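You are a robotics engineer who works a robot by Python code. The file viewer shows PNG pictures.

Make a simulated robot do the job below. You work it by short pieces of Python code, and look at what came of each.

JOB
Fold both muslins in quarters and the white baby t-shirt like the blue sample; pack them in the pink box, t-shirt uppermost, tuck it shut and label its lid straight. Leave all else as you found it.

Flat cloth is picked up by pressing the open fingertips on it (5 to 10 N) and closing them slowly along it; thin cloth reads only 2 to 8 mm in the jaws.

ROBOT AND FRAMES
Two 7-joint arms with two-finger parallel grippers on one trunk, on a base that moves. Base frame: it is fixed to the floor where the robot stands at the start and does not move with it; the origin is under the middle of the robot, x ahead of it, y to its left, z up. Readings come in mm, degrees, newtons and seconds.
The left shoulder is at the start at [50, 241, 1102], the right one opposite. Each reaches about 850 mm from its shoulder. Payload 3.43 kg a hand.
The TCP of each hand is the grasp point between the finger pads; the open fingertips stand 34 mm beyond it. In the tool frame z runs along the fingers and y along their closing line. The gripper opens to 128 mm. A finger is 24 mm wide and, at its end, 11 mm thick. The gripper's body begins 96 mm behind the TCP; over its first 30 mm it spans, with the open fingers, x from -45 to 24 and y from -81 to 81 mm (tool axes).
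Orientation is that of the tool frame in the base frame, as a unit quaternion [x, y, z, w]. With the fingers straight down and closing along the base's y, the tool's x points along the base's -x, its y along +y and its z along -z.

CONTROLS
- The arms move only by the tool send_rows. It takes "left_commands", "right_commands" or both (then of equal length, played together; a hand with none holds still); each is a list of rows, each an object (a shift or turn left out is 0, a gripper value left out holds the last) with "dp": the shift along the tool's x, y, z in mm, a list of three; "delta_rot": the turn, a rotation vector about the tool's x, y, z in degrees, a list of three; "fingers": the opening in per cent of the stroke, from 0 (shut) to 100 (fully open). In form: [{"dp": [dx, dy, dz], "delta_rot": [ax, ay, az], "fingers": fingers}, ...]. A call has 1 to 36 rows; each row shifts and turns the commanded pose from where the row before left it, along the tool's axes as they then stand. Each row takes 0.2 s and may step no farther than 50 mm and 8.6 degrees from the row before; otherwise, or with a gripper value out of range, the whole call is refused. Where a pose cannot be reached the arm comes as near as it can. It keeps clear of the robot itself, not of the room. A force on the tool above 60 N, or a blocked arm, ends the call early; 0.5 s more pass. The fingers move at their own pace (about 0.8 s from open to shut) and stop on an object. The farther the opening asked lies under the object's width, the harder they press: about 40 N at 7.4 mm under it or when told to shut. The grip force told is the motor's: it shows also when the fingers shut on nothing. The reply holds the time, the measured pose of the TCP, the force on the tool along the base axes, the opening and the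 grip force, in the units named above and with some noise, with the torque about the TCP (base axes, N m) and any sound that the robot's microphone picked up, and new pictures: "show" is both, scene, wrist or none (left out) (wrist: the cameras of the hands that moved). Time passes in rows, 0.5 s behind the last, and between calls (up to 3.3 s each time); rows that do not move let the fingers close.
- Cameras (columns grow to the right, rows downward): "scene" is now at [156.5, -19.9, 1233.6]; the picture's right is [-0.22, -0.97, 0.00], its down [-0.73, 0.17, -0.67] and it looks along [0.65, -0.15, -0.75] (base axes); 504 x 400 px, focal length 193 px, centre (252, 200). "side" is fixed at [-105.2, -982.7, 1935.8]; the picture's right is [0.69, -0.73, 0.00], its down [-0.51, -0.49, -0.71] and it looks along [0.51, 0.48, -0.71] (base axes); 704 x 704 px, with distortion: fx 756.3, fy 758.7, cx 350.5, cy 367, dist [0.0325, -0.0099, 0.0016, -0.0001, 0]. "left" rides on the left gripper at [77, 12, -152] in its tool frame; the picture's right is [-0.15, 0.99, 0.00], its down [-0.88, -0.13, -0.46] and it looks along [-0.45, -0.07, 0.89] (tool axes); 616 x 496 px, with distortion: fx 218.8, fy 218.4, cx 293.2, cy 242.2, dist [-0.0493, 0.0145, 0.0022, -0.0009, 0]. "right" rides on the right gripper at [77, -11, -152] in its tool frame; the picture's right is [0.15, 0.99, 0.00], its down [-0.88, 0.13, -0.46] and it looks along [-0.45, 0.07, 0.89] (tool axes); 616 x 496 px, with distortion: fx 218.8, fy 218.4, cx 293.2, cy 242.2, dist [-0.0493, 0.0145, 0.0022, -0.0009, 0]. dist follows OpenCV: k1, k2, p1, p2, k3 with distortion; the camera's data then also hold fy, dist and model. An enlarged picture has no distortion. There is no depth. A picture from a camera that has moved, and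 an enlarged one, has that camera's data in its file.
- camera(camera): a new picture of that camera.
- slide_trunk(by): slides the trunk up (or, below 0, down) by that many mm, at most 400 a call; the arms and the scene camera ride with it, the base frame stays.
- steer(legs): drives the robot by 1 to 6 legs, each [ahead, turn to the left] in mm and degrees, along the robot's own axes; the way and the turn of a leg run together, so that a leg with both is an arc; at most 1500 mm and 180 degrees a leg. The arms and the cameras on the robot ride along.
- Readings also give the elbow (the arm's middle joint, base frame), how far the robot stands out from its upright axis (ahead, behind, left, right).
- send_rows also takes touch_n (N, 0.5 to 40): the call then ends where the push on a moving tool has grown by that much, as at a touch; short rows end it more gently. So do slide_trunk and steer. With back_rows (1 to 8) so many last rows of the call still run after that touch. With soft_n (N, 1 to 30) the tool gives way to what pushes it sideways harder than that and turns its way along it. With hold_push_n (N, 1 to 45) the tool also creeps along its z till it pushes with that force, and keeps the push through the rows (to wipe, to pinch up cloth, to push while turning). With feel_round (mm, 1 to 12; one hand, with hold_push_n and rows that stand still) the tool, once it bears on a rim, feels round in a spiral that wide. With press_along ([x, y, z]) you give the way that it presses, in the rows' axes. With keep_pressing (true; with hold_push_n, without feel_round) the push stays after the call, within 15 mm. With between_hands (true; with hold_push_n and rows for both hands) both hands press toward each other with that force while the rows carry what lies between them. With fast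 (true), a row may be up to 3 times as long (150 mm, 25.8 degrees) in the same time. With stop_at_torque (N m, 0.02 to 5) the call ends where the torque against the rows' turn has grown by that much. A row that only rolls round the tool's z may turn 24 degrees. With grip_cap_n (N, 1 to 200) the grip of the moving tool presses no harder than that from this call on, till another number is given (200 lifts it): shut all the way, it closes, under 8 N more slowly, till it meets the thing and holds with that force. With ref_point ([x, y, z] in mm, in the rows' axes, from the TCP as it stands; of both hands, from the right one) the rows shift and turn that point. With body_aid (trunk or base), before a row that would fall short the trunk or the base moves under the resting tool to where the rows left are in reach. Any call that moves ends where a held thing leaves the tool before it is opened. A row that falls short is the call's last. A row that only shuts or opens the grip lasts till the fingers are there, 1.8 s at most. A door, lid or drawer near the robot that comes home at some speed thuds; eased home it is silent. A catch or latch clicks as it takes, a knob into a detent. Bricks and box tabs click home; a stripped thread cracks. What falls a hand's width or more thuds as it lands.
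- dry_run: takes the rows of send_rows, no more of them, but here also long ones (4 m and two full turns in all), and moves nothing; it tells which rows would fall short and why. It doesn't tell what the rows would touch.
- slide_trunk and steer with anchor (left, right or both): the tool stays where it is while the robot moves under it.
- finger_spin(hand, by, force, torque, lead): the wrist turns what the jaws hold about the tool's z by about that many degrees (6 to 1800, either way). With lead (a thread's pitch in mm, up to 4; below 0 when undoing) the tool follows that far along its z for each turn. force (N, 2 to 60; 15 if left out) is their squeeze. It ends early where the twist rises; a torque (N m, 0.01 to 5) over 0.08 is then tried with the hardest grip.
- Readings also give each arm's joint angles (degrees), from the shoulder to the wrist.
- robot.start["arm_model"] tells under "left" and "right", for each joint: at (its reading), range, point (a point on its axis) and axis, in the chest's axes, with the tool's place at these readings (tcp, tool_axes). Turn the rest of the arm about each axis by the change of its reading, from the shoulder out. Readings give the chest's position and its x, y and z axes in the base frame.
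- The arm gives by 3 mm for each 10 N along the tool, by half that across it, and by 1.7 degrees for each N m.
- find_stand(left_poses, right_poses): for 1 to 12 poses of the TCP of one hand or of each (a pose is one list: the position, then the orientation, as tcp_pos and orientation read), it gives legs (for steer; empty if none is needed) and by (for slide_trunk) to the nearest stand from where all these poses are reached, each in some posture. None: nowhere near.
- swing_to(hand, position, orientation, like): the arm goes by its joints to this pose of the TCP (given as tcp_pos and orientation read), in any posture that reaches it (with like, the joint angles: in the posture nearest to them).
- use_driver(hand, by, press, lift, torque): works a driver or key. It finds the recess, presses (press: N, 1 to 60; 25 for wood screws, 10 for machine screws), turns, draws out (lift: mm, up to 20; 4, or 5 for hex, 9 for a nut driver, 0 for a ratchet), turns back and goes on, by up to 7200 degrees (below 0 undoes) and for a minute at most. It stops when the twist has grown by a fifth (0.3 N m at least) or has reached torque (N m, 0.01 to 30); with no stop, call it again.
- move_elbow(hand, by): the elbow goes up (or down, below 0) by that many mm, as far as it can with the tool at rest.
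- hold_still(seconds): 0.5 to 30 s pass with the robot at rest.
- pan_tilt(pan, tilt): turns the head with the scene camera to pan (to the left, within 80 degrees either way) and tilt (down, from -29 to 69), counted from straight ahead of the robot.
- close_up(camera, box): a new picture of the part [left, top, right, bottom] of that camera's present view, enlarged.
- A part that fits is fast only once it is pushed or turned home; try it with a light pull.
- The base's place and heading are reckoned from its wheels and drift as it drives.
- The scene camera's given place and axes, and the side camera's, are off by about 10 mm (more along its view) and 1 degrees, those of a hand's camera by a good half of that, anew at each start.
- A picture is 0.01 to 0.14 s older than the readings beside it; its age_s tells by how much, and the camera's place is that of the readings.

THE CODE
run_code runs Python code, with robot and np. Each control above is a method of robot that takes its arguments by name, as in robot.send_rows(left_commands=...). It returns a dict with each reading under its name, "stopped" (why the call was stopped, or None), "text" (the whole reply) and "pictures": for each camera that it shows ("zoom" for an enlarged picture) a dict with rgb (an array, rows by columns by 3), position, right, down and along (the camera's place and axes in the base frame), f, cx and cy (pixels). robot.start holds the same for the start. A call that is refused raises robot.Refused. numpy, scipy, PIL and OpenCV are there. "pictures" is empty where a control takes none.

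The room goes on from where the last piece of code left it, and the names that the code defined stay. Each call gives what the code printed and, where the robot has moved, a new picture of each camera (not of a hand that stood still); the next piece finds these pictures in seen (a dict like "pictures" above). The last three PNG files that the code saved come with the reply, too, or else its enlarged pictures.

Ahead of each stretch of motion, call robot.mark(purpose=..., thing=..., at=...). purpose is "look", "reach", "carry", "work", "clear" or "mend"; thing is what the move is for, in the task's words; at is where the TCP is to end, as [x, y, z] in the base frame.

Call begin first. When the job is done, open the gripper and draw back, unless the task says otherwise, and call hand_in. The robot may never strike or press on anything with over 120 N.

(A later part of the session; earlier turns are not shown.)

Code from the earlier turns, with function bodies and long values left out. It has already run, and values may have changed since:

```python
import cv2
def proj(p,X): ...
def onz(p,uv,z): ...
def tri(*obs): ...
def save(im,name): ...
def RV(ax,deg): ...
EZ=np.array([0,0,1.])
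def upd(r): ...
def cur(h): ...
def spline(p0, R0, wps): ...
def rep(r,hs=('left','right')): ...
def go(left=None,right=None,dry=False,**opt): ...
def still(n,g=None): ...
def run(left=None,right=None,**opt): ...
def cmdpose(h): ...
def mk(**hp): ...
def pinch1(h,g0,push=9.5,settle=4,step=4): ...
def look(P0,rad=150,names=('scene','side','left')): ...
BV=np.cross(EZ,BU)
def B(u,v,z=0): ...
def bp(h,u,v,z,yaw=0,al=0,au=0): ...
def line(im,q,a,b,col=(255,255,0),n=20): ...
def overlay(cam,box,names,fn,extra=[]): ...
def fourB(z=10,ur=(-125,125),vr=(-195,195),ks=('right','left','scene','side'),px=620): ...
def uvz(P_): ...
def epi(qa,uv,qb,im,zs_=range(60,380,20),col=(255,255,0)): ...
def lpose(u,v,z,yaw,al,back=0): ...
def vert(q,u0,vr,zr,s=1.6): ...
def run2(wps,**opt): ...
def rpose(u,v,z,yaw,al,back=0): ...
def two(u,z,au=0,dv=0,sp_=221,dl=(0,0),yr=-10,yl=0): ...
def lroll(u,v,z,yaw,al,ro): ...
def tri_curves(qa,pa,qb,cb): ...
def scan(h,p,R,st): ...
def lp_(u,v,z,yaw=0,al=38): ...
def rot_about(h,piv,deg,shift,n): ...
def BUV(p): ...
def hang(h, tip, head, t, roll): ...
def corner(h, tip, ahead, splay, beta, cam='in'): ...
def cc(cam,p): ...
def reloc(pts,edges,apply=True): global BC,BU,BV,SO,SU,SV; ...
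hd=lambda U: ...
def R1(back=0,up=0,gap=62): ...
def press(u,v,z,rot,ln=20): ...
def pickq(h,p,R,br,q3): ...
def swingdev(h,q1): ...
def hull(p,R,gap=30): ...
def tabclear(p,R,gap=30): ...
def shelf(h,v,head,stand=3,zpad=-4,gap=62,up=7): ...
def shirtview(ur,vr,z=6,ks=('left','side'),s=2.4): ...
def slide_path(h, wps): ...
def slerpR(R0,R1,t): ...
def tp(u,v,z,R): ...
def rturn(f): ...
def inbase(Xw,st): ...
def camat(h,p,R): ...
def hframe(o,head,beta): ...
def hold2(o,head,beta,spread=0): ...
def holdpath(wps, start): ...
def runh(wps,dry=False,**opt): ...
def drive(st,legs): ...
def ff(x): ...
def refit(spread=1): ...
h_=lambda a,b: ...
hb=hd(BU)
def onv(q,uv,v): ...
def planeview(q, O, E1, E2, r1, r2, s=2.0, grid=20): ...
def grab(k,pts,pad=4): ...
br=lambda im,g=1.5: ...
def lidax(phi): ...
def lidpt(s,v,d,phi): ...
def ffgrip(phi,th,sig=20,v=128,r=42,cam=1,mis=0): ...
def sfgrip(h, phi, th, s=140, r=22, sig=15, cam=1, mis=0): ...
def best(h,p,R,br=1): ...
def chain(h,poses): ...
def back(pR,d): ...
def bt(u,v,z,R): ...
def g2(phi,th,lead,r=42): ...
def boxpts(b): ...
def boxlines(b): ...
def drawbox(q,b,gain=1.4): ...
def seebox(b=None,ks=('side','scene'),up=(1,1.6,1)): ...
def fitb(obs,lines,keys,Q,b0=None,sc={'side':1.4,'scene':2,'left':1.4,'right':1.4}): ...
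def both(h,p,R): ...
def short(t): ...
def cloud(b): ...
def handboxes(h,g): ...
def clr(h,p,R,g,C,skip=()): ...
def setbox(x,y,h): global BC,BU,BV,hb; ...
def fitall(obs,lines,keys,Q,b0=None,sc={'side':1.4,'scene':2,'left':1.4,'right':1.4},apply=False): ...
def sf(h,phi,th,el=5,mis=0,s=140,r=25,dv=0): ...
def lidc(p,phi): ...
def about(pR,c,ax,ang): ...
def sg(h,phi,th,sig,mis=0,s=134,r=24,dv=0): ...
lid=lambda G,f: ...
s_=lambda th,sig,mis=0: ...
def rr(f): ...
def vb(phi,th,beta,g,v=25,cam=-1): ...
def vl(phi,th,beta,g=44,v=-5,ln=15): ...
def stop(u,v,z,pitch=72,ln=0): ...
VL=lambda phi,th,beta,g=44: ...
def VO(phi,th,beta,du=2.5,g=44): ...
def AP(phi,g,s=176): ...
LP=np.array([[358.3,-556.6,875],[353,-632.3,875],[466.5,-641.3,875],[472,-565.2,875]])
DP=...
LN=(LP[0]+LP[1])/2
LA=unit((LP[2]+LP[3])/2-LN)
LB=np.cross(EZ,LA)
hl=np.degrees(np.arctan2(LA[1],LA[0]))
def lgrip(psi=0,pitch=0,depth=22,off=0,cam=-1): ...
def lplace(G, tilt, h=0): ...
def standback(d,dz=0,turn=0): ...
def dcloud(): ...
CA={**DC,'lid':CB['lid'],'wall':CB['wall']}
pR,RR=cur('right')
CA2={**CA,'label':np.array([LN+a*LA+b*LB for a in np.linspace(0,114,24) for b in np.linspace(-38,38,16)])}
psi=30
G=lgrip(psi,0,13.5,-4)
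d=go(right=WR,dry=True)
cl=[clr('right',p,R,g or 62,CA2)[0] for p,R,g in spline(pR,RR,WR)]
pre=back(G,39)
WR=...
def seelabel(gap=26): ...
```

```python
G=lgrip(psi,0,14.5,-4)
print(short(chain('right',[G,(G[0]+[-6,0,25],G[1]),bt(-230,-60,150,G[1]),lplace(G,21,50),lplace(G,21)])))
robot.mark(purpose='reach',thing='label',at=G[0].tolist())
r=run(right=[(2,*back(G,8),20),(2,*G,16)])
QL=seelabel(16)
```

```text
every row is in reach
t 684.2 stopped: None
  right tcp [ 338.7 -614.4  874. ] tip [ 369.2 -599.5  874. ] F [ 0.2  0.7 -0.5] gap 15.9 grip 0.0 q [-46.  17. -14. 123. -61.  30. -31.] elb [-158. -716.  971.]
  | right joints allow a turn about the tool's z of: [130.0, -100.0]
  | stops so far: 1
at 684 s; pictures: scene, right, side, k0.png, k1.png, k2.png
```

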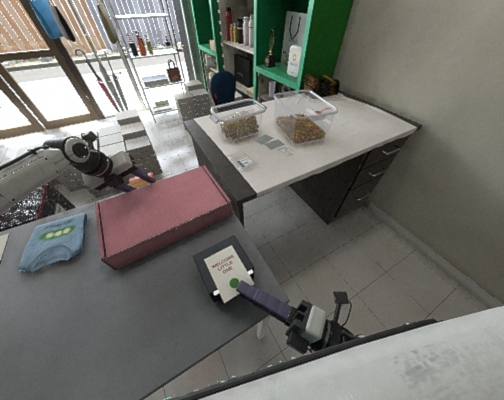

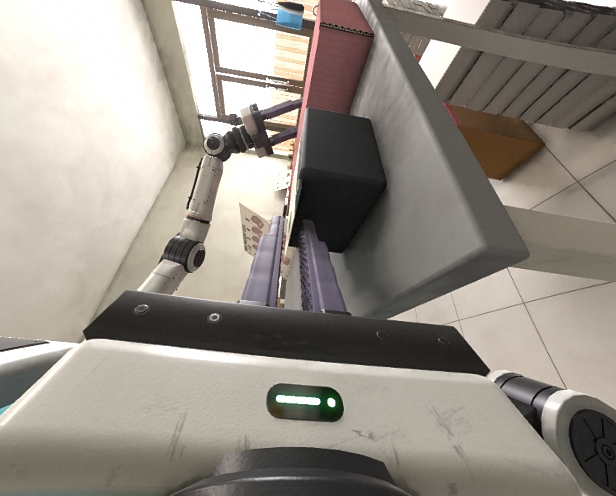

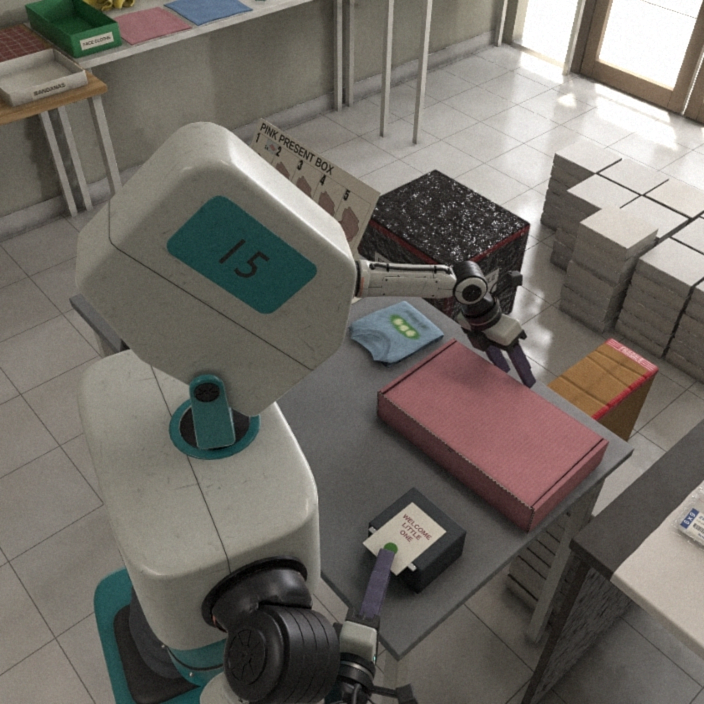

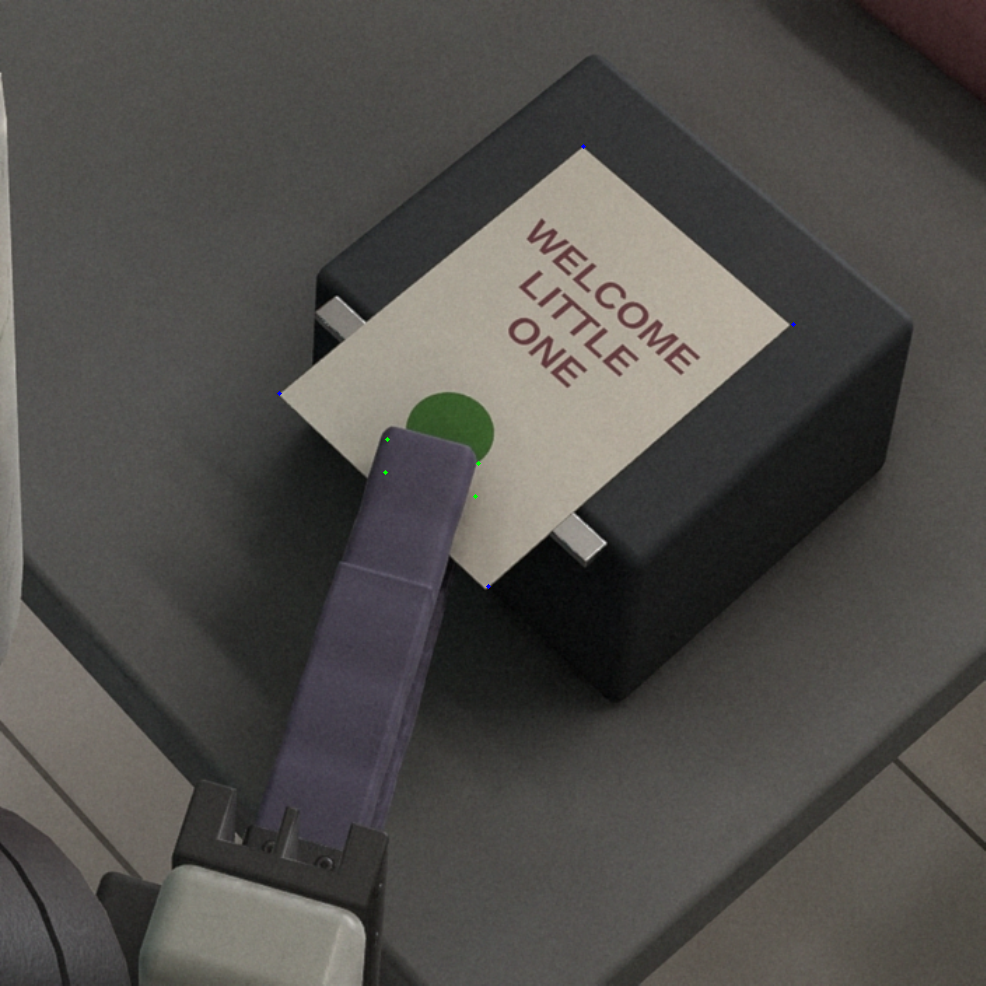

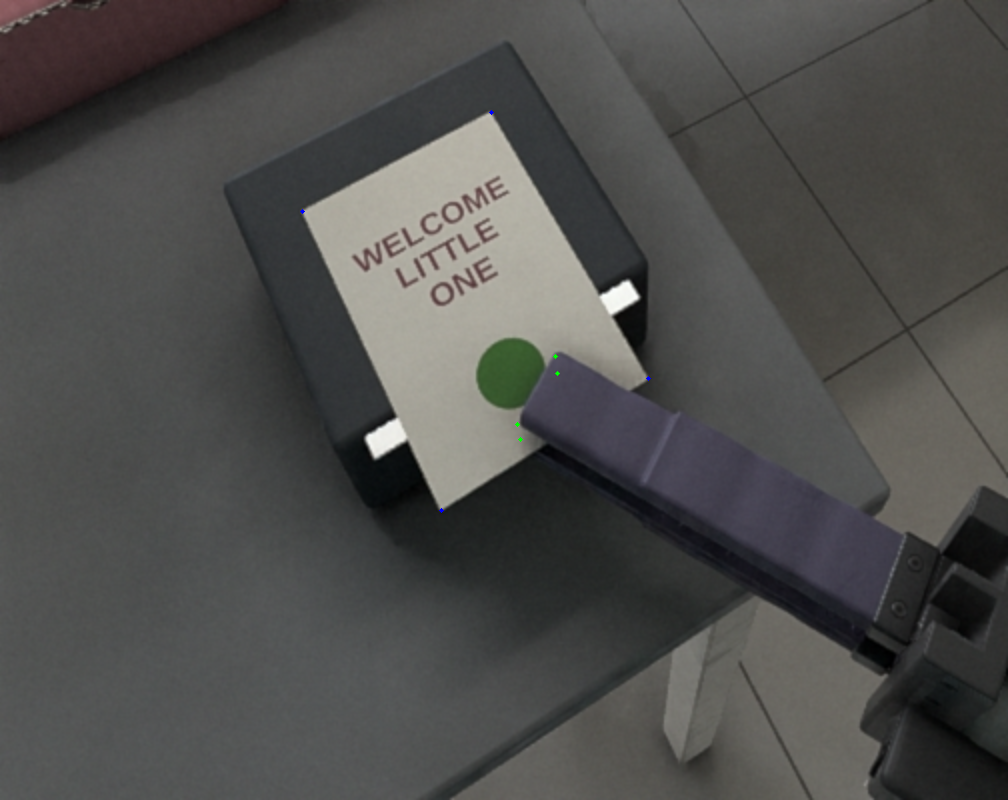

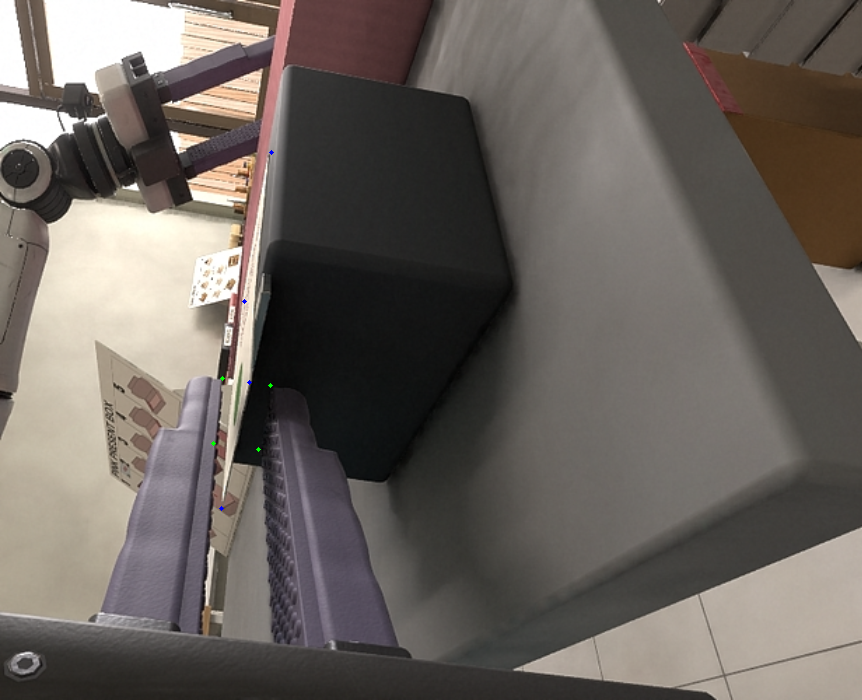

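```python
robot.mark(purpose='work',thing='label',at=G[0].tolist())
r=upd(robot.send_rows(right_commands=still(1,0)+still(1,0),grip_cap_n=20)); rep(r,['right'])
GG=cur('right'); q=(GG[0]-12*LA+[0,0,16],GG[1])
robot.mark(purpose='carry',thing='label',at=q[0].tolist())
r=run(right=[(4,*q,None)])
QL=seelabel(0)
```

```text
t 685.4 stopped: None
  right tcp [ 338.8 -614.3  875.6] tip [ 369.3 -599.3  875.8] F [-0.1  0.2  2.1] gap 0.2 grip 21.7 q [-46.  17. -14. 123. -61.  30. -31.] elb [-158. -715.  971.]
  | right joints allow a turn about the tool's z of: [130.0, -100.0]
  | stops so far: 1
NOT RUN right hand would fall short: row 4 (row 4: the arm would meet the robot's body; short by 3.0 mm and 0.0 degrees; no clear posture reaches the last pose from here; it does with the base -100.0 mm ahead and 0.0 to the left; it does with the tool turned by [-7.0, 13.0, 0.0] degrees about the base axes; with body_aid the robot looks for a place from which the rows are in reach)
at 685 s; pictures: scene, right, side, k0.png, k1.png, k2.png
```

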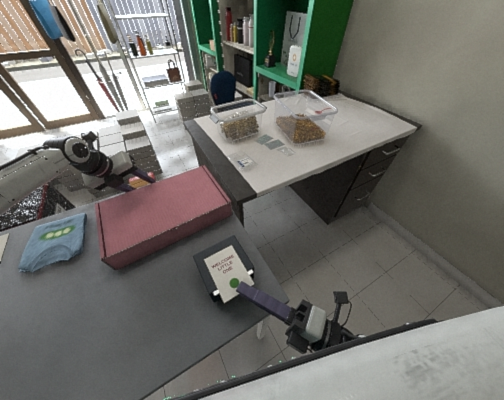

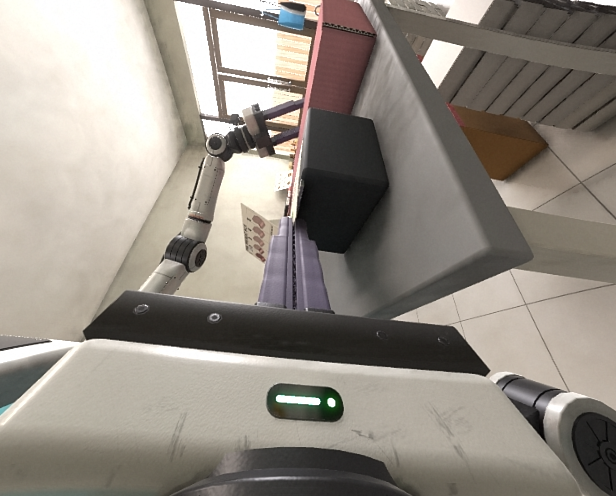

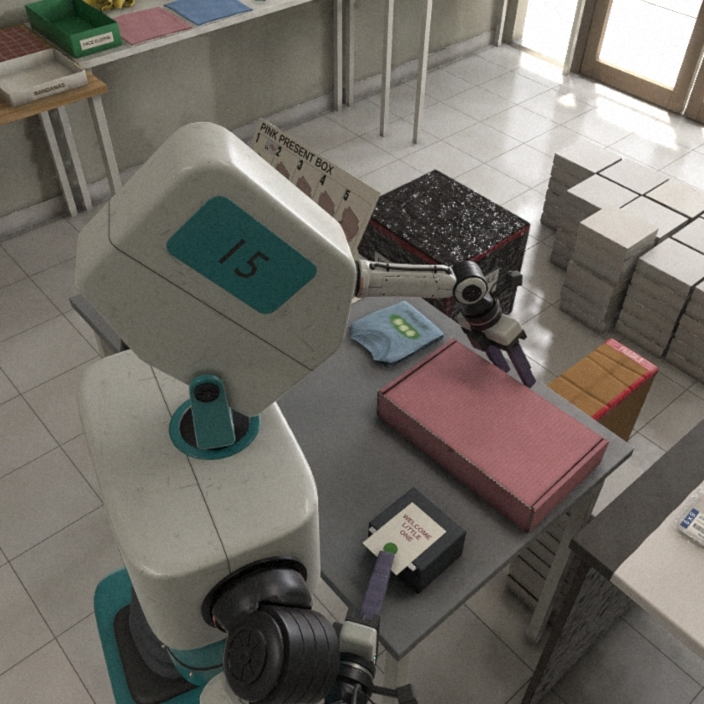

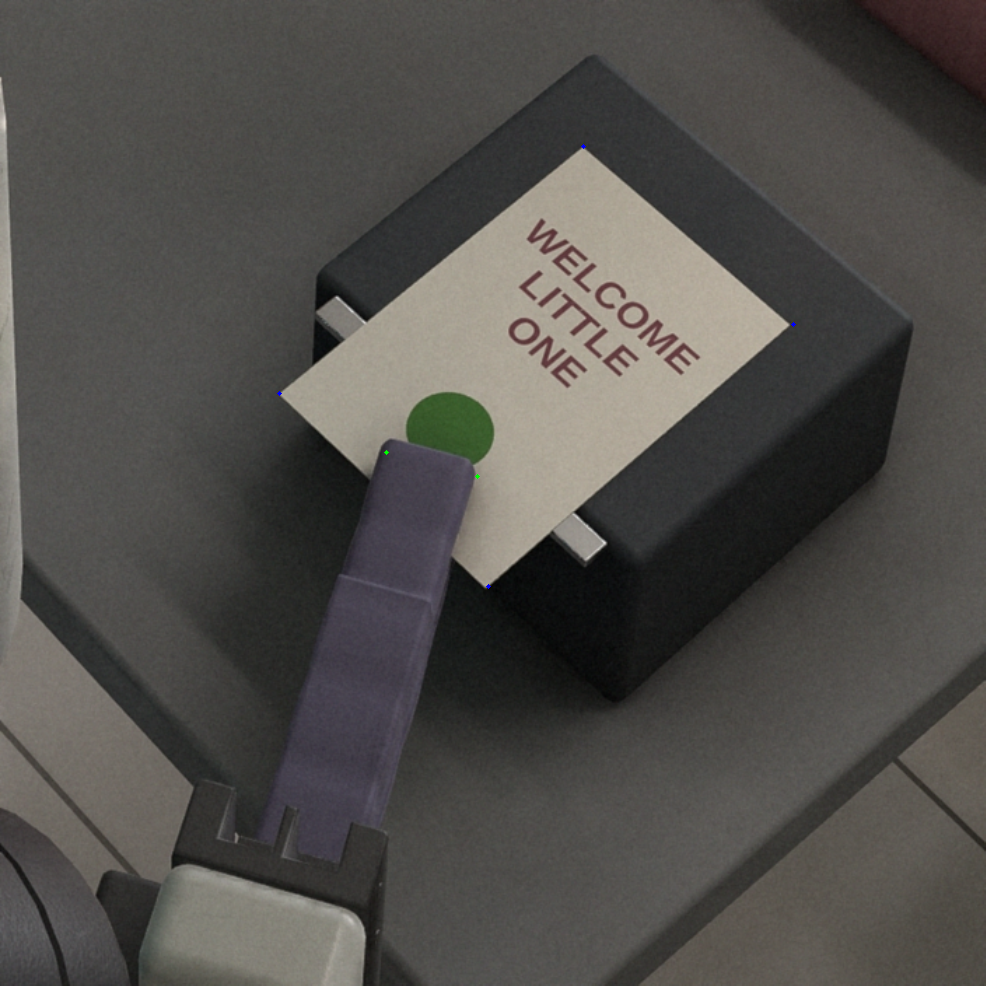

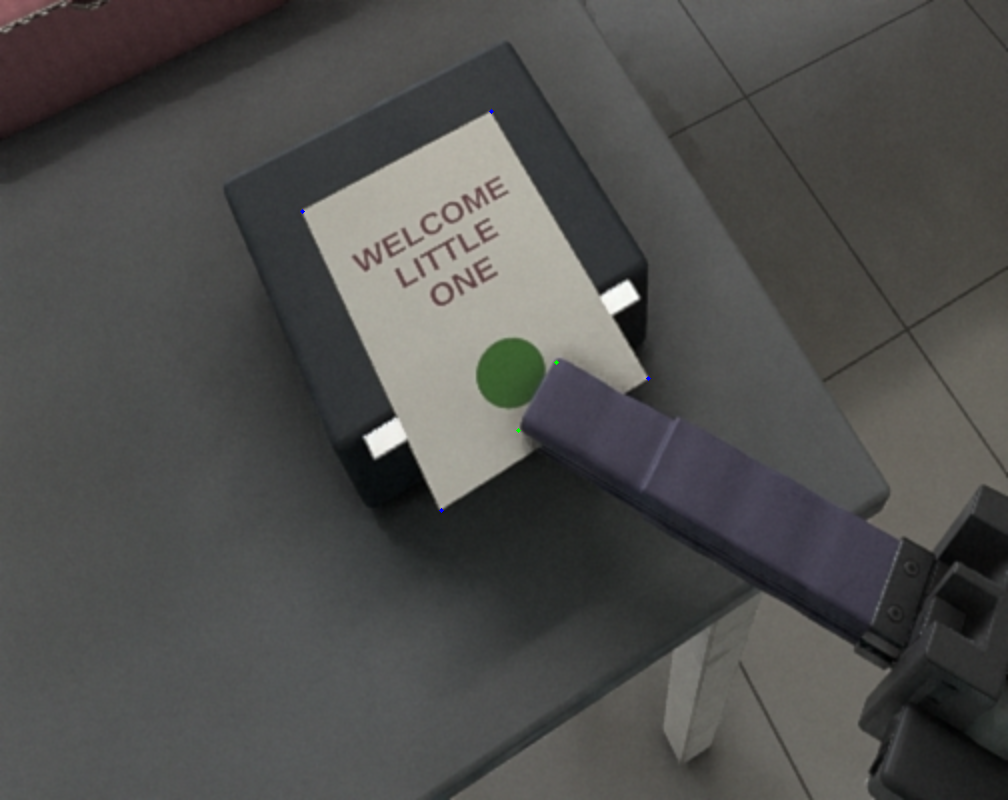

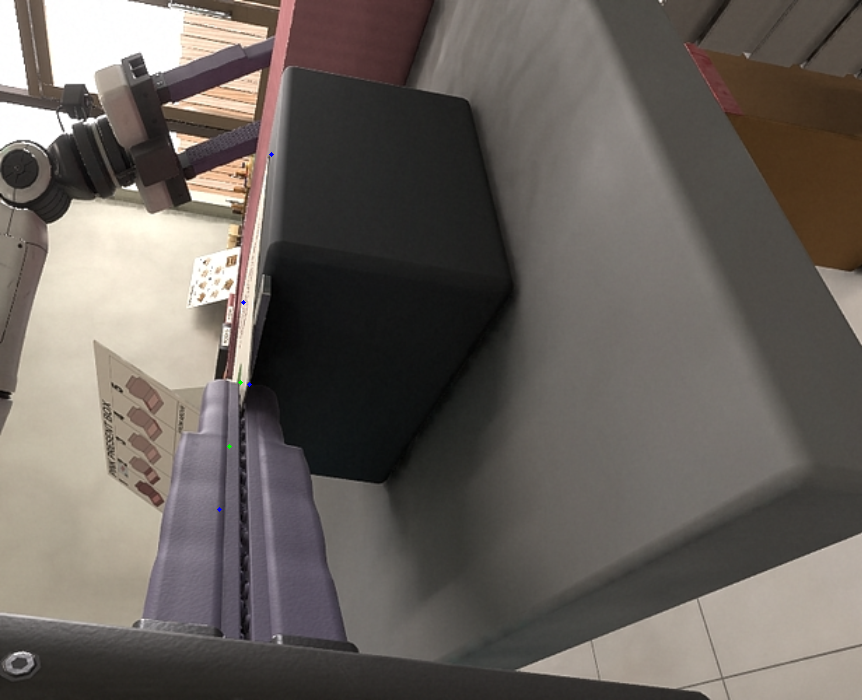

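```python
q=(GG[0]-8*GG[1][:,2]+[0,0,18],GG[1])
robot.mark(purpose='carry',thing='label',at=q[0].tolist())
r=run(right=[(4,*q,None)])
QL=seelabel(0)
```

```text
t 686.6 stopped: None
  right tcp [ 331.2 -618.1  892.6] tip [ 361.7 -603.1  892.5] F [ 0.1  0.3 -1.4] gap 0.2 grip 21.2 q [-48.  20. -13. 128. -61.  28. -29.] elb [-168. -725.  982.]
  | right joints allow a turn about the tool's z of: [110.0, -10.0]
  | stops so far: 1
at 687 s; pictures: scene, right, side, k0.png, k1.png, k2.png
```

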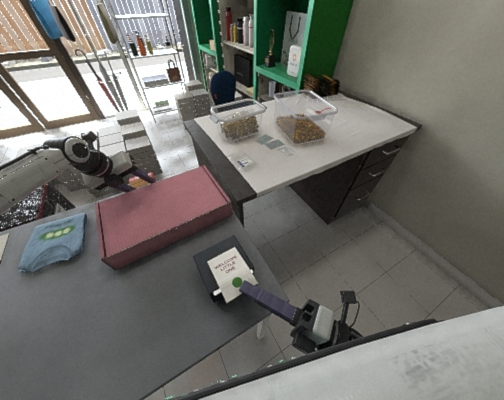

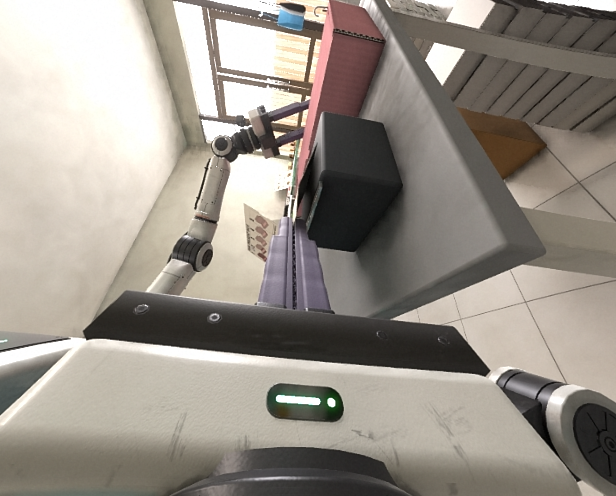

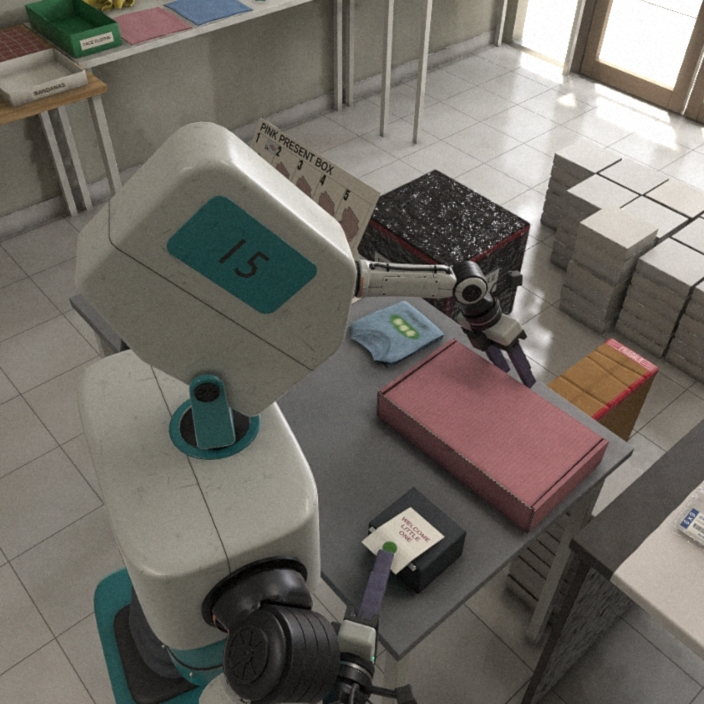

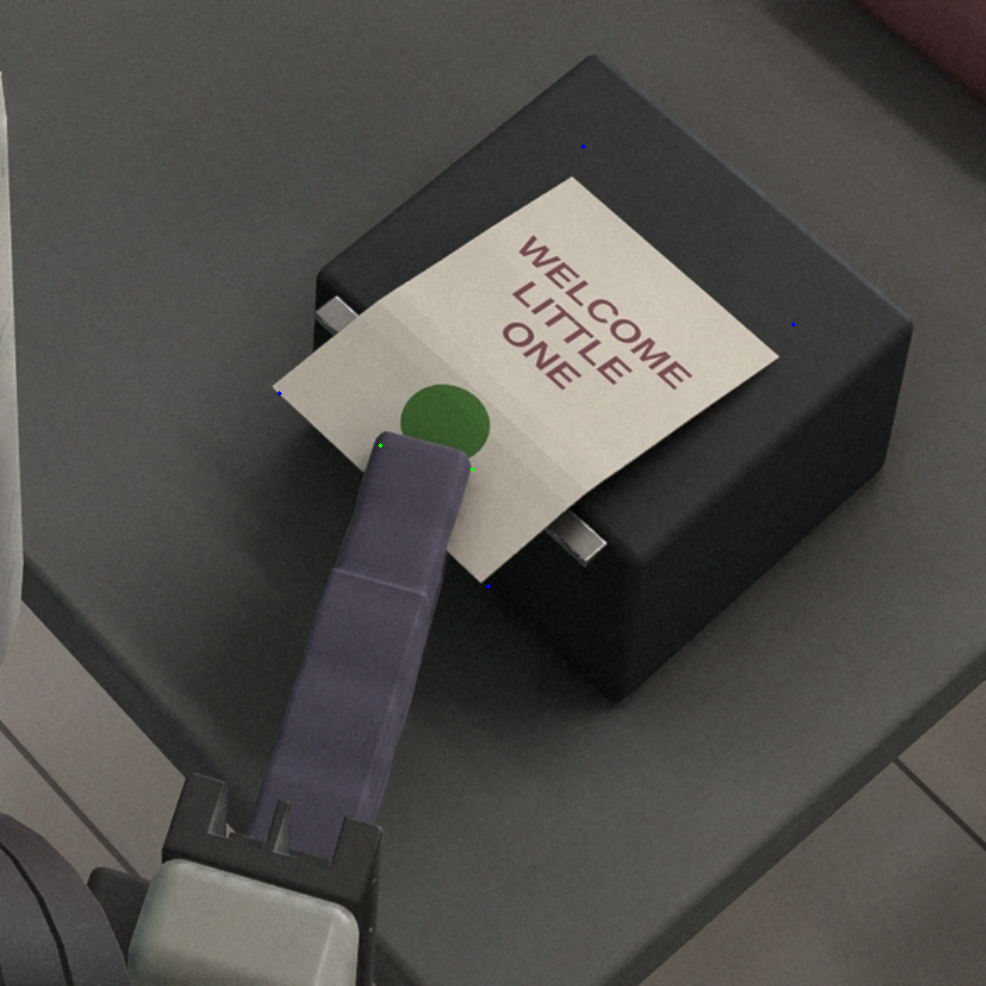

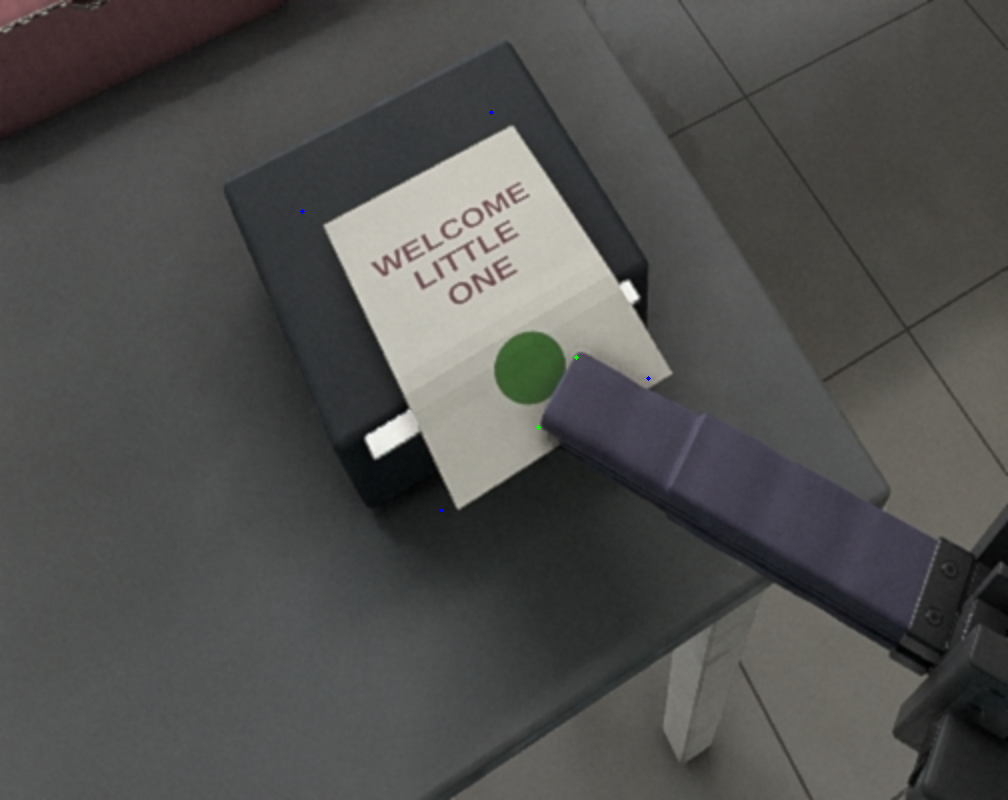

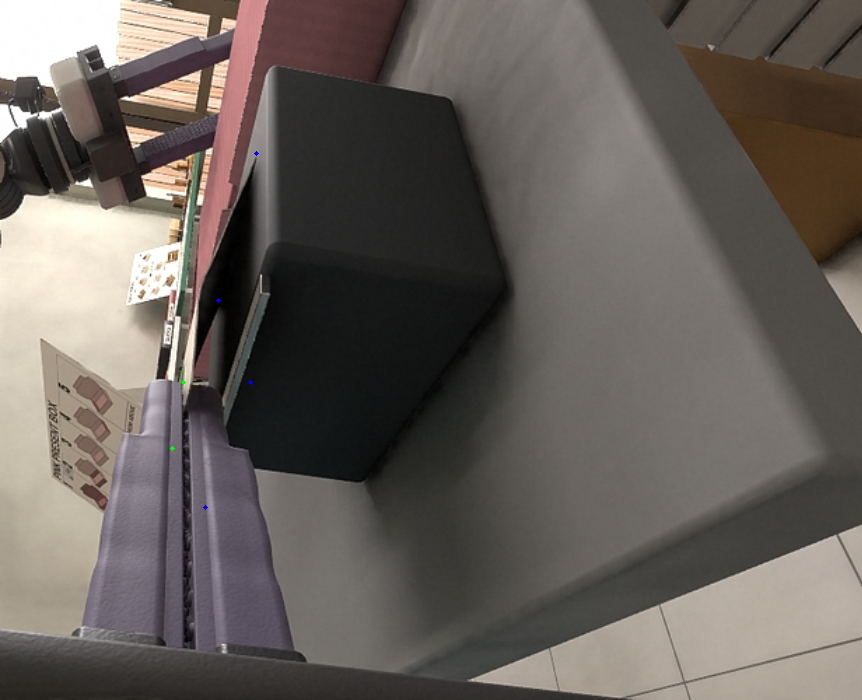

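```python
p,R=cur('right'); M=R@GG[1].T; LN0=LN+[0,0,0.7]
def lab(pR,a,b,z=0): return pR[0]+pR[1]@GG[1].T@(LN0+a*LA+b*LB+z*EZ-GG[0])
for nm,a,b in (('NL',(458,508),(273,387)),('NR',(672,372),(481,582)),('FL',(325,225),(572,177)),('FR',(513,126),(779,356)),('hR',(606,277),(581,495))):
    P,e=tri((QL['scene'],np.array(a)/2),(QL['side'],np.array(b)/1.4)); d=GG[1]@R.T@(P-p)+GG[0]-LN0; print(nm,round(d@LA,1),round(d@LB,1),round(d[2],1),np.round(e,1))
for uv in ((408,408),(398,388),(612,285),(600,268)):
    P=onz(QL['scene'],np.array(uv)/2,892.5); d=GG[1]@R.T@(P-p)+GG[0]-LN0; print(round(d@LA,1),round(d@LB,1))
HA=42
def lpose(tilt,hu,hz_,hv=0,yaw=0):
    # hand pose with the label's bend line at box (hu,hv,hz_) and its held tab tilted by 'tilt'
    M=RV(EZ,yaw)@RV(BV,tilt)@RV(EZ,hb-hl); return B(hu,hv,hz_)+M@(GG[0]-LN0-HA*LA),M@GG[1]
for t in (24,28,32,36):
    q=lpose(t,-57+HA,71); print(t,clr('right',*q,0,CA)[:3],clr('right',*q,12,CA)[:1],best('right',*q),best('right',*q,0))
HV=lpose(30,-15,150)
WR=[(3,*bt(-318,-92,128,R),None),(3,*bt(-245,-85,155,slerpR(R,HV[1],0.15)),None),(4,*bt(-125,-40,178,slerpR(R,HV[1],0.7)),None),(3,*HV,None)]
go(right=WR,dry=True); print([clr('right',p_,R_,0,CA)[0] for p_,R_,g in spline(p,R,WR)])
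print(short(chain('right',[w[1:3] for w in WR]+[lpose(30,-15,71)])))
```

```text
NL 0.5 37.9 -1.8 [0.2 0.2]
NR 0.1 -37.9 -0.5 [0.4 0.4]
FL 111.8 37.6 -16.5 [0.2 0.2]
FR 111.7 -37.9 -16.7 [0.2 0.2]
hR 38.5 -36.2 -4.6 [0.9 0.9]
33.9 38.8
41.0 38.9
34.4 -35.8
41.5 -35.3
24 [(-0.9, 'f+', 'lid'), (0.2, 'body', 'disp'), (5.6, 'f+b', 'lid')] [(-4.7, 'f+', 'lid')] m42 [59, 20, -90, 90, -2, -24, -10] m15 [23, 3, -41, 90, -149, 37, 89]
28 [(0.8, 'f+', 'lid'), (10.0, 'f+b', 'lid'), (10.8, 'f-', 'lid')] [(-2.7, 'f+', 'lid')] m42 [60, 19, -89, 90, 12, -25, -19] m15 [27, 5, -43, 90, -149, 41, 96]
32 [(2.5, 'f+', 'lid'), (12.0, 'f-', 'lid'), (14.4, 'f+b', 'lid')] [(-0.7, 'f+', 'lid')] m41 [65, 19, -92, 90, 21, -26, -21] m17 [36, 9, -52, 90, -147, 41, 108]
36 [(4.2, 'f+', 'lid'), (13.1, 'f-', 'lid'), (18.9, 'f+b', 'lid')] [(1.0, 'f+', 'lid')] m41 [67, 18, -91, 89, 33, -28, -29] m21 [47, 14, -65, 89, -143, 39, 122]
{'right_commands': (np.float64(35.3), np.float64(4.1), 13)}
every row is in reach
[(19.0, 'f+', 'bar'), (30.5, 'f+', 'bar'), (34.6, 'f+b', 'bar'), (42.2, 'f+b', 'bar'), (53.2, 'f+b', 'bar'), (35.0, 'body', 'bar'), (27.9, 'body', 'bar'), (42.2, 'body', 'disp'), (54.6, 'body', 'disp'), (64.3, 'body', 'disp'), (68.5, 'body', 'disp'), (76.7, 'body', 'disp'), (79.7, 'f+', 'lid')]
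every row is in reach
at 687 s; pictures: scene, side
```

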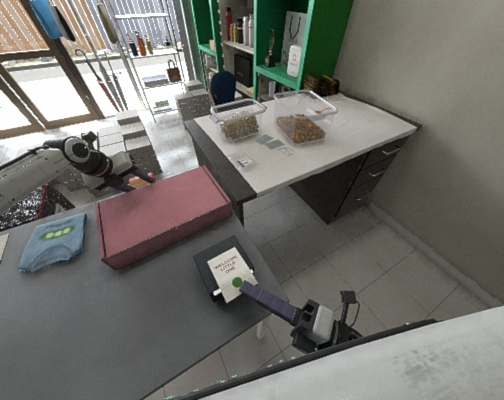

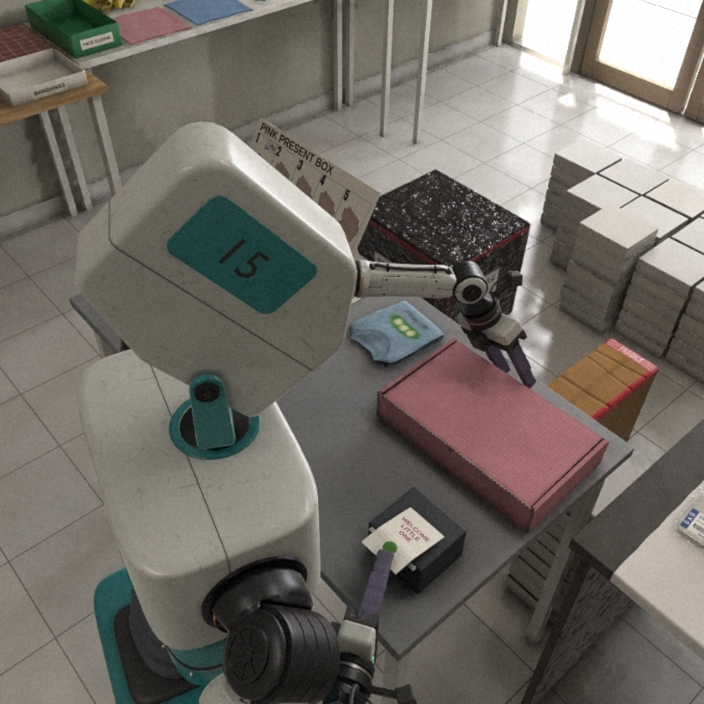

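```python
HA=38
q=bt(-325,-93,135,R)
robot.mark(purpose='carry',thing='label',at=lpose(40,-19,72)[0].tolist())
r=run(right=[(3,*q,None)])
def seeheld(ks=('side','scene','right'),pad=45):
    Qh={}; c=cur('right'); pts=[lab(c,a,b,z) for a in (-pad,114+pad) for b in (-38-pad,38+pad) for z in (10,-50)]
    for i,k in enumerate(ks):
        q=grab(k,pts,4); Qh[k]=q; f=1.4 if k!='scene' else 2; im=cv2.resize(q['rgb'].copy(),None,fx=f,fy=f)
        for uv in proj(q,[lab(c,a,b) for a in (0,38) for b in (-38,38)])*f: cv2.circle(im,tuple(int(round(x)) for x in uv),2,(0,0,255),-1)
        for uv in proj(q,[B(u,v,70) for u in (-57,-19,57) for v in (-38,38)])*f: cv2.circle(im,tuple(int(round(x)) for x in uv),2,(0,255,0),-1)
        save(im,'k%d.png'%i)
    return Qh
Qh=seeheld()
```

```text
t 687.7 stopped: None
  right tcp [ 361.6 -630.6  934.9] tip [ 392.1 -615.6  934.8] F [-0.1 -0.1  0. ] gap 0.2 grip 21.8 q [-40.  31. -19. 134. -68.  14. -13.] elb [-143. -793.  973.]
  | right joints allow a turn about the tool's z of: [180.0, -110.0]
  | stops so far: 1
at 688 s; pictures: scene, right, side, k0.png, k1.png, k2.png
```

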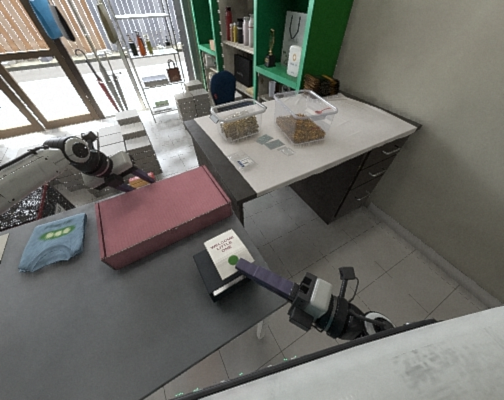

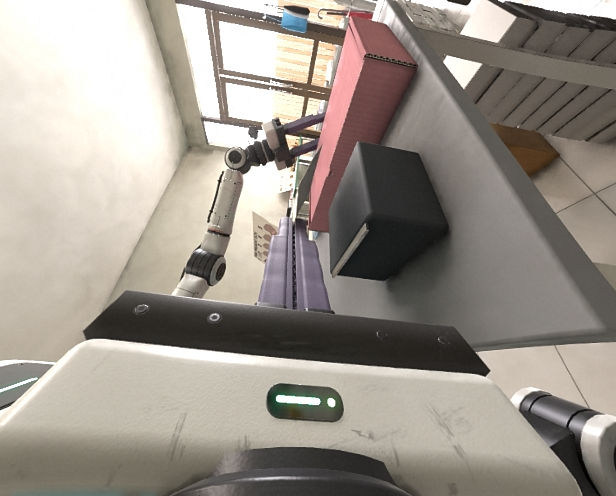

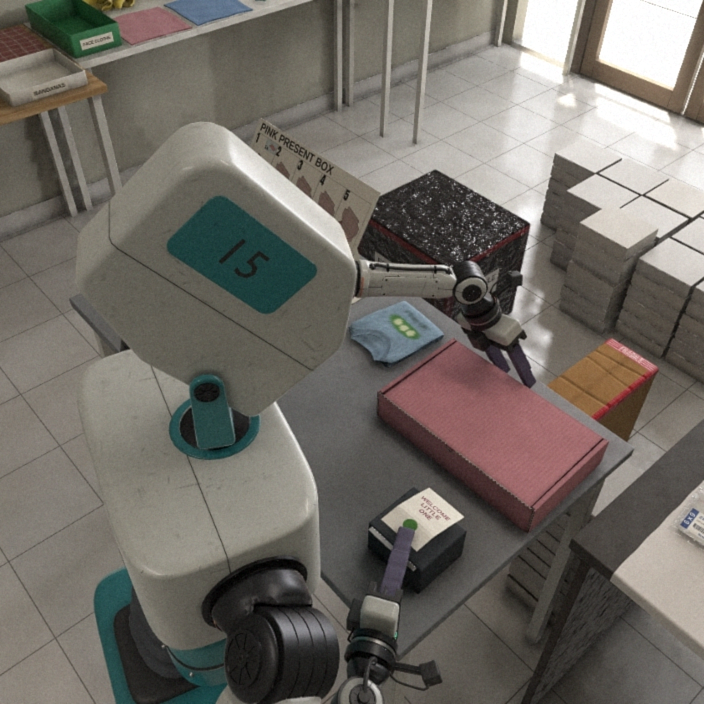

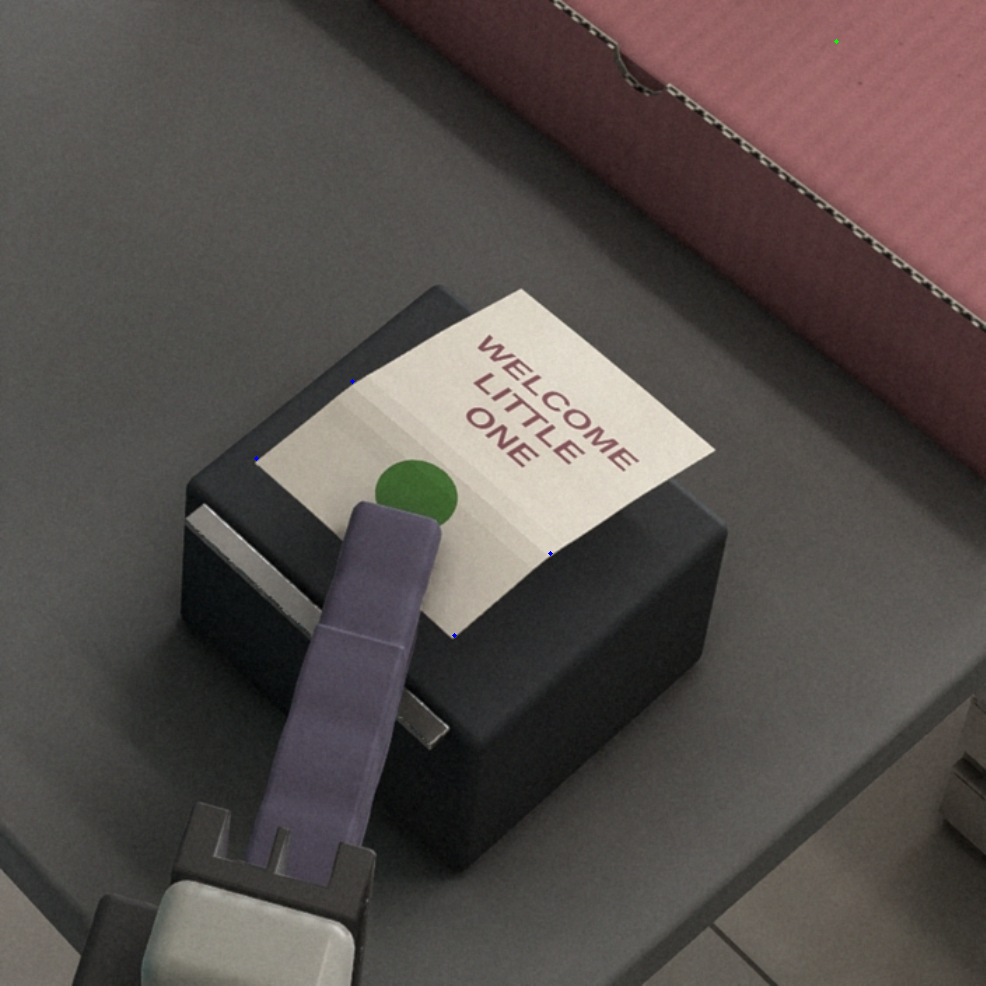

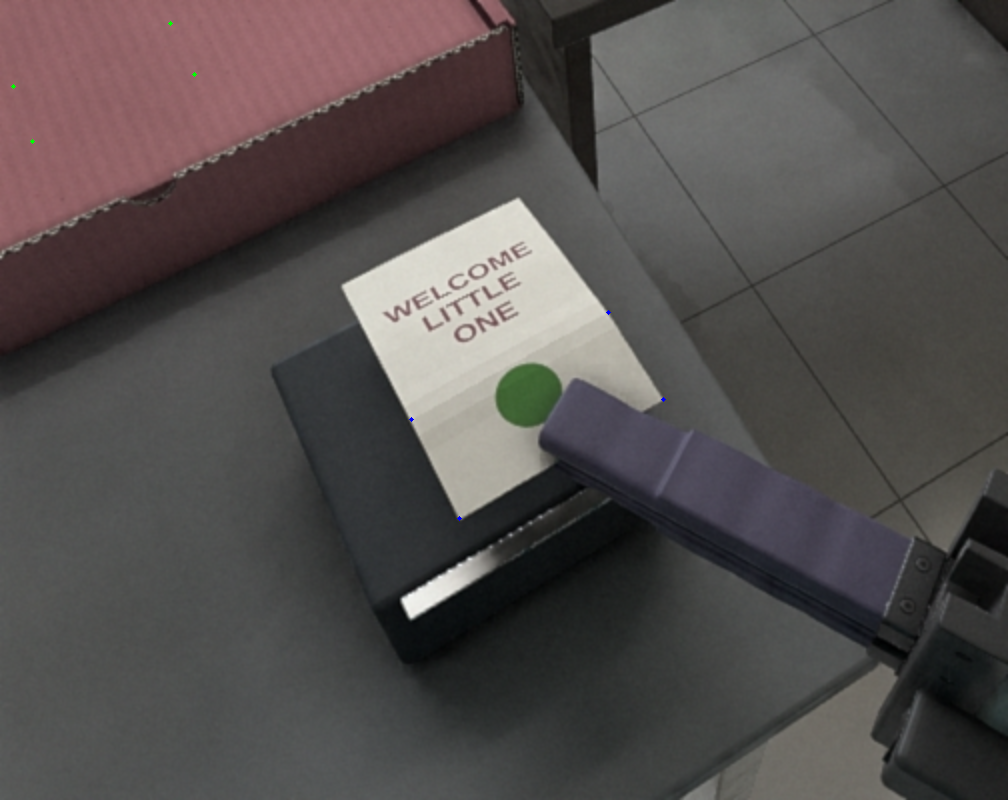

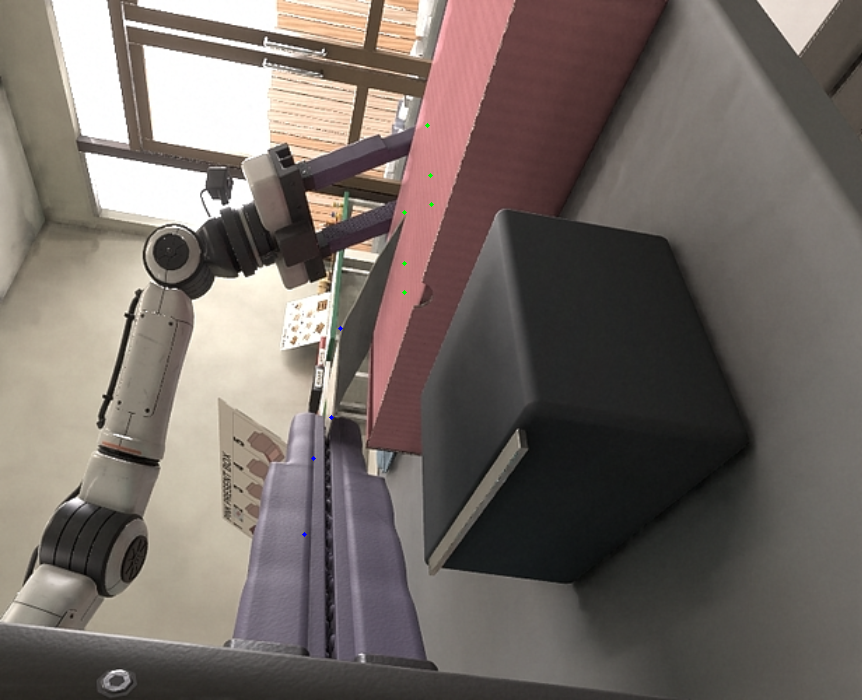

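```python
p,R=cur('right')
for nm,a,b in (('FL',(342,286),(521,289)),('FR',(519,198),(715,450))):
    P,e=tri((Qh['scene'],np.array(a)/2),(Qh['side'],np.array(b)/1.4)); d=GG[1]@R.T@(P-p)+GG[0]-LN0; print(nm,round(d@LA,1),round(d@LB,1),round(d[2],1),np.round(e,1))
Qb={}
cs=[B(u,v,z) for u in (-115,115) for v in (-190,190) for z in (0,72)]
for i,k in enumerate(('side','scene')):
    q=grab(k,cs,4); Qb[k]=q; f=1.4 if k!='scene' else 2; im=cv2.resize(q['rgb'].copy(),None,fx=f,fy=f)
    for uv in proj(q,[B(u,v,70) for u in (-108.5,108.5) for v in (-182,182)])*f: cv2.circle(im,tuple(int(round(x)) for x in uv),2,(0,255,0),-1)
    print(k,(proj(q,[B(u,v,70) for u in (-108.5,108.5) for v in (-182,182)])*f).round())
    save(im,'k%d.png'%i)
```

```text
FL 110.8 38.0 -22.9 [0.3 0.3]
FR 110.5 -38.0 -22.1 [0.5 0.5]
side [[657. 785.]
 [ 43. 319.]
 [947. 510.]
 [341. 109.]]
scene [[956. 291.]
 [ 90. 676.]
 [778.  46.]
 [ 50. 302.]]
at 688 s; pictures: k0.png, k1.png
```

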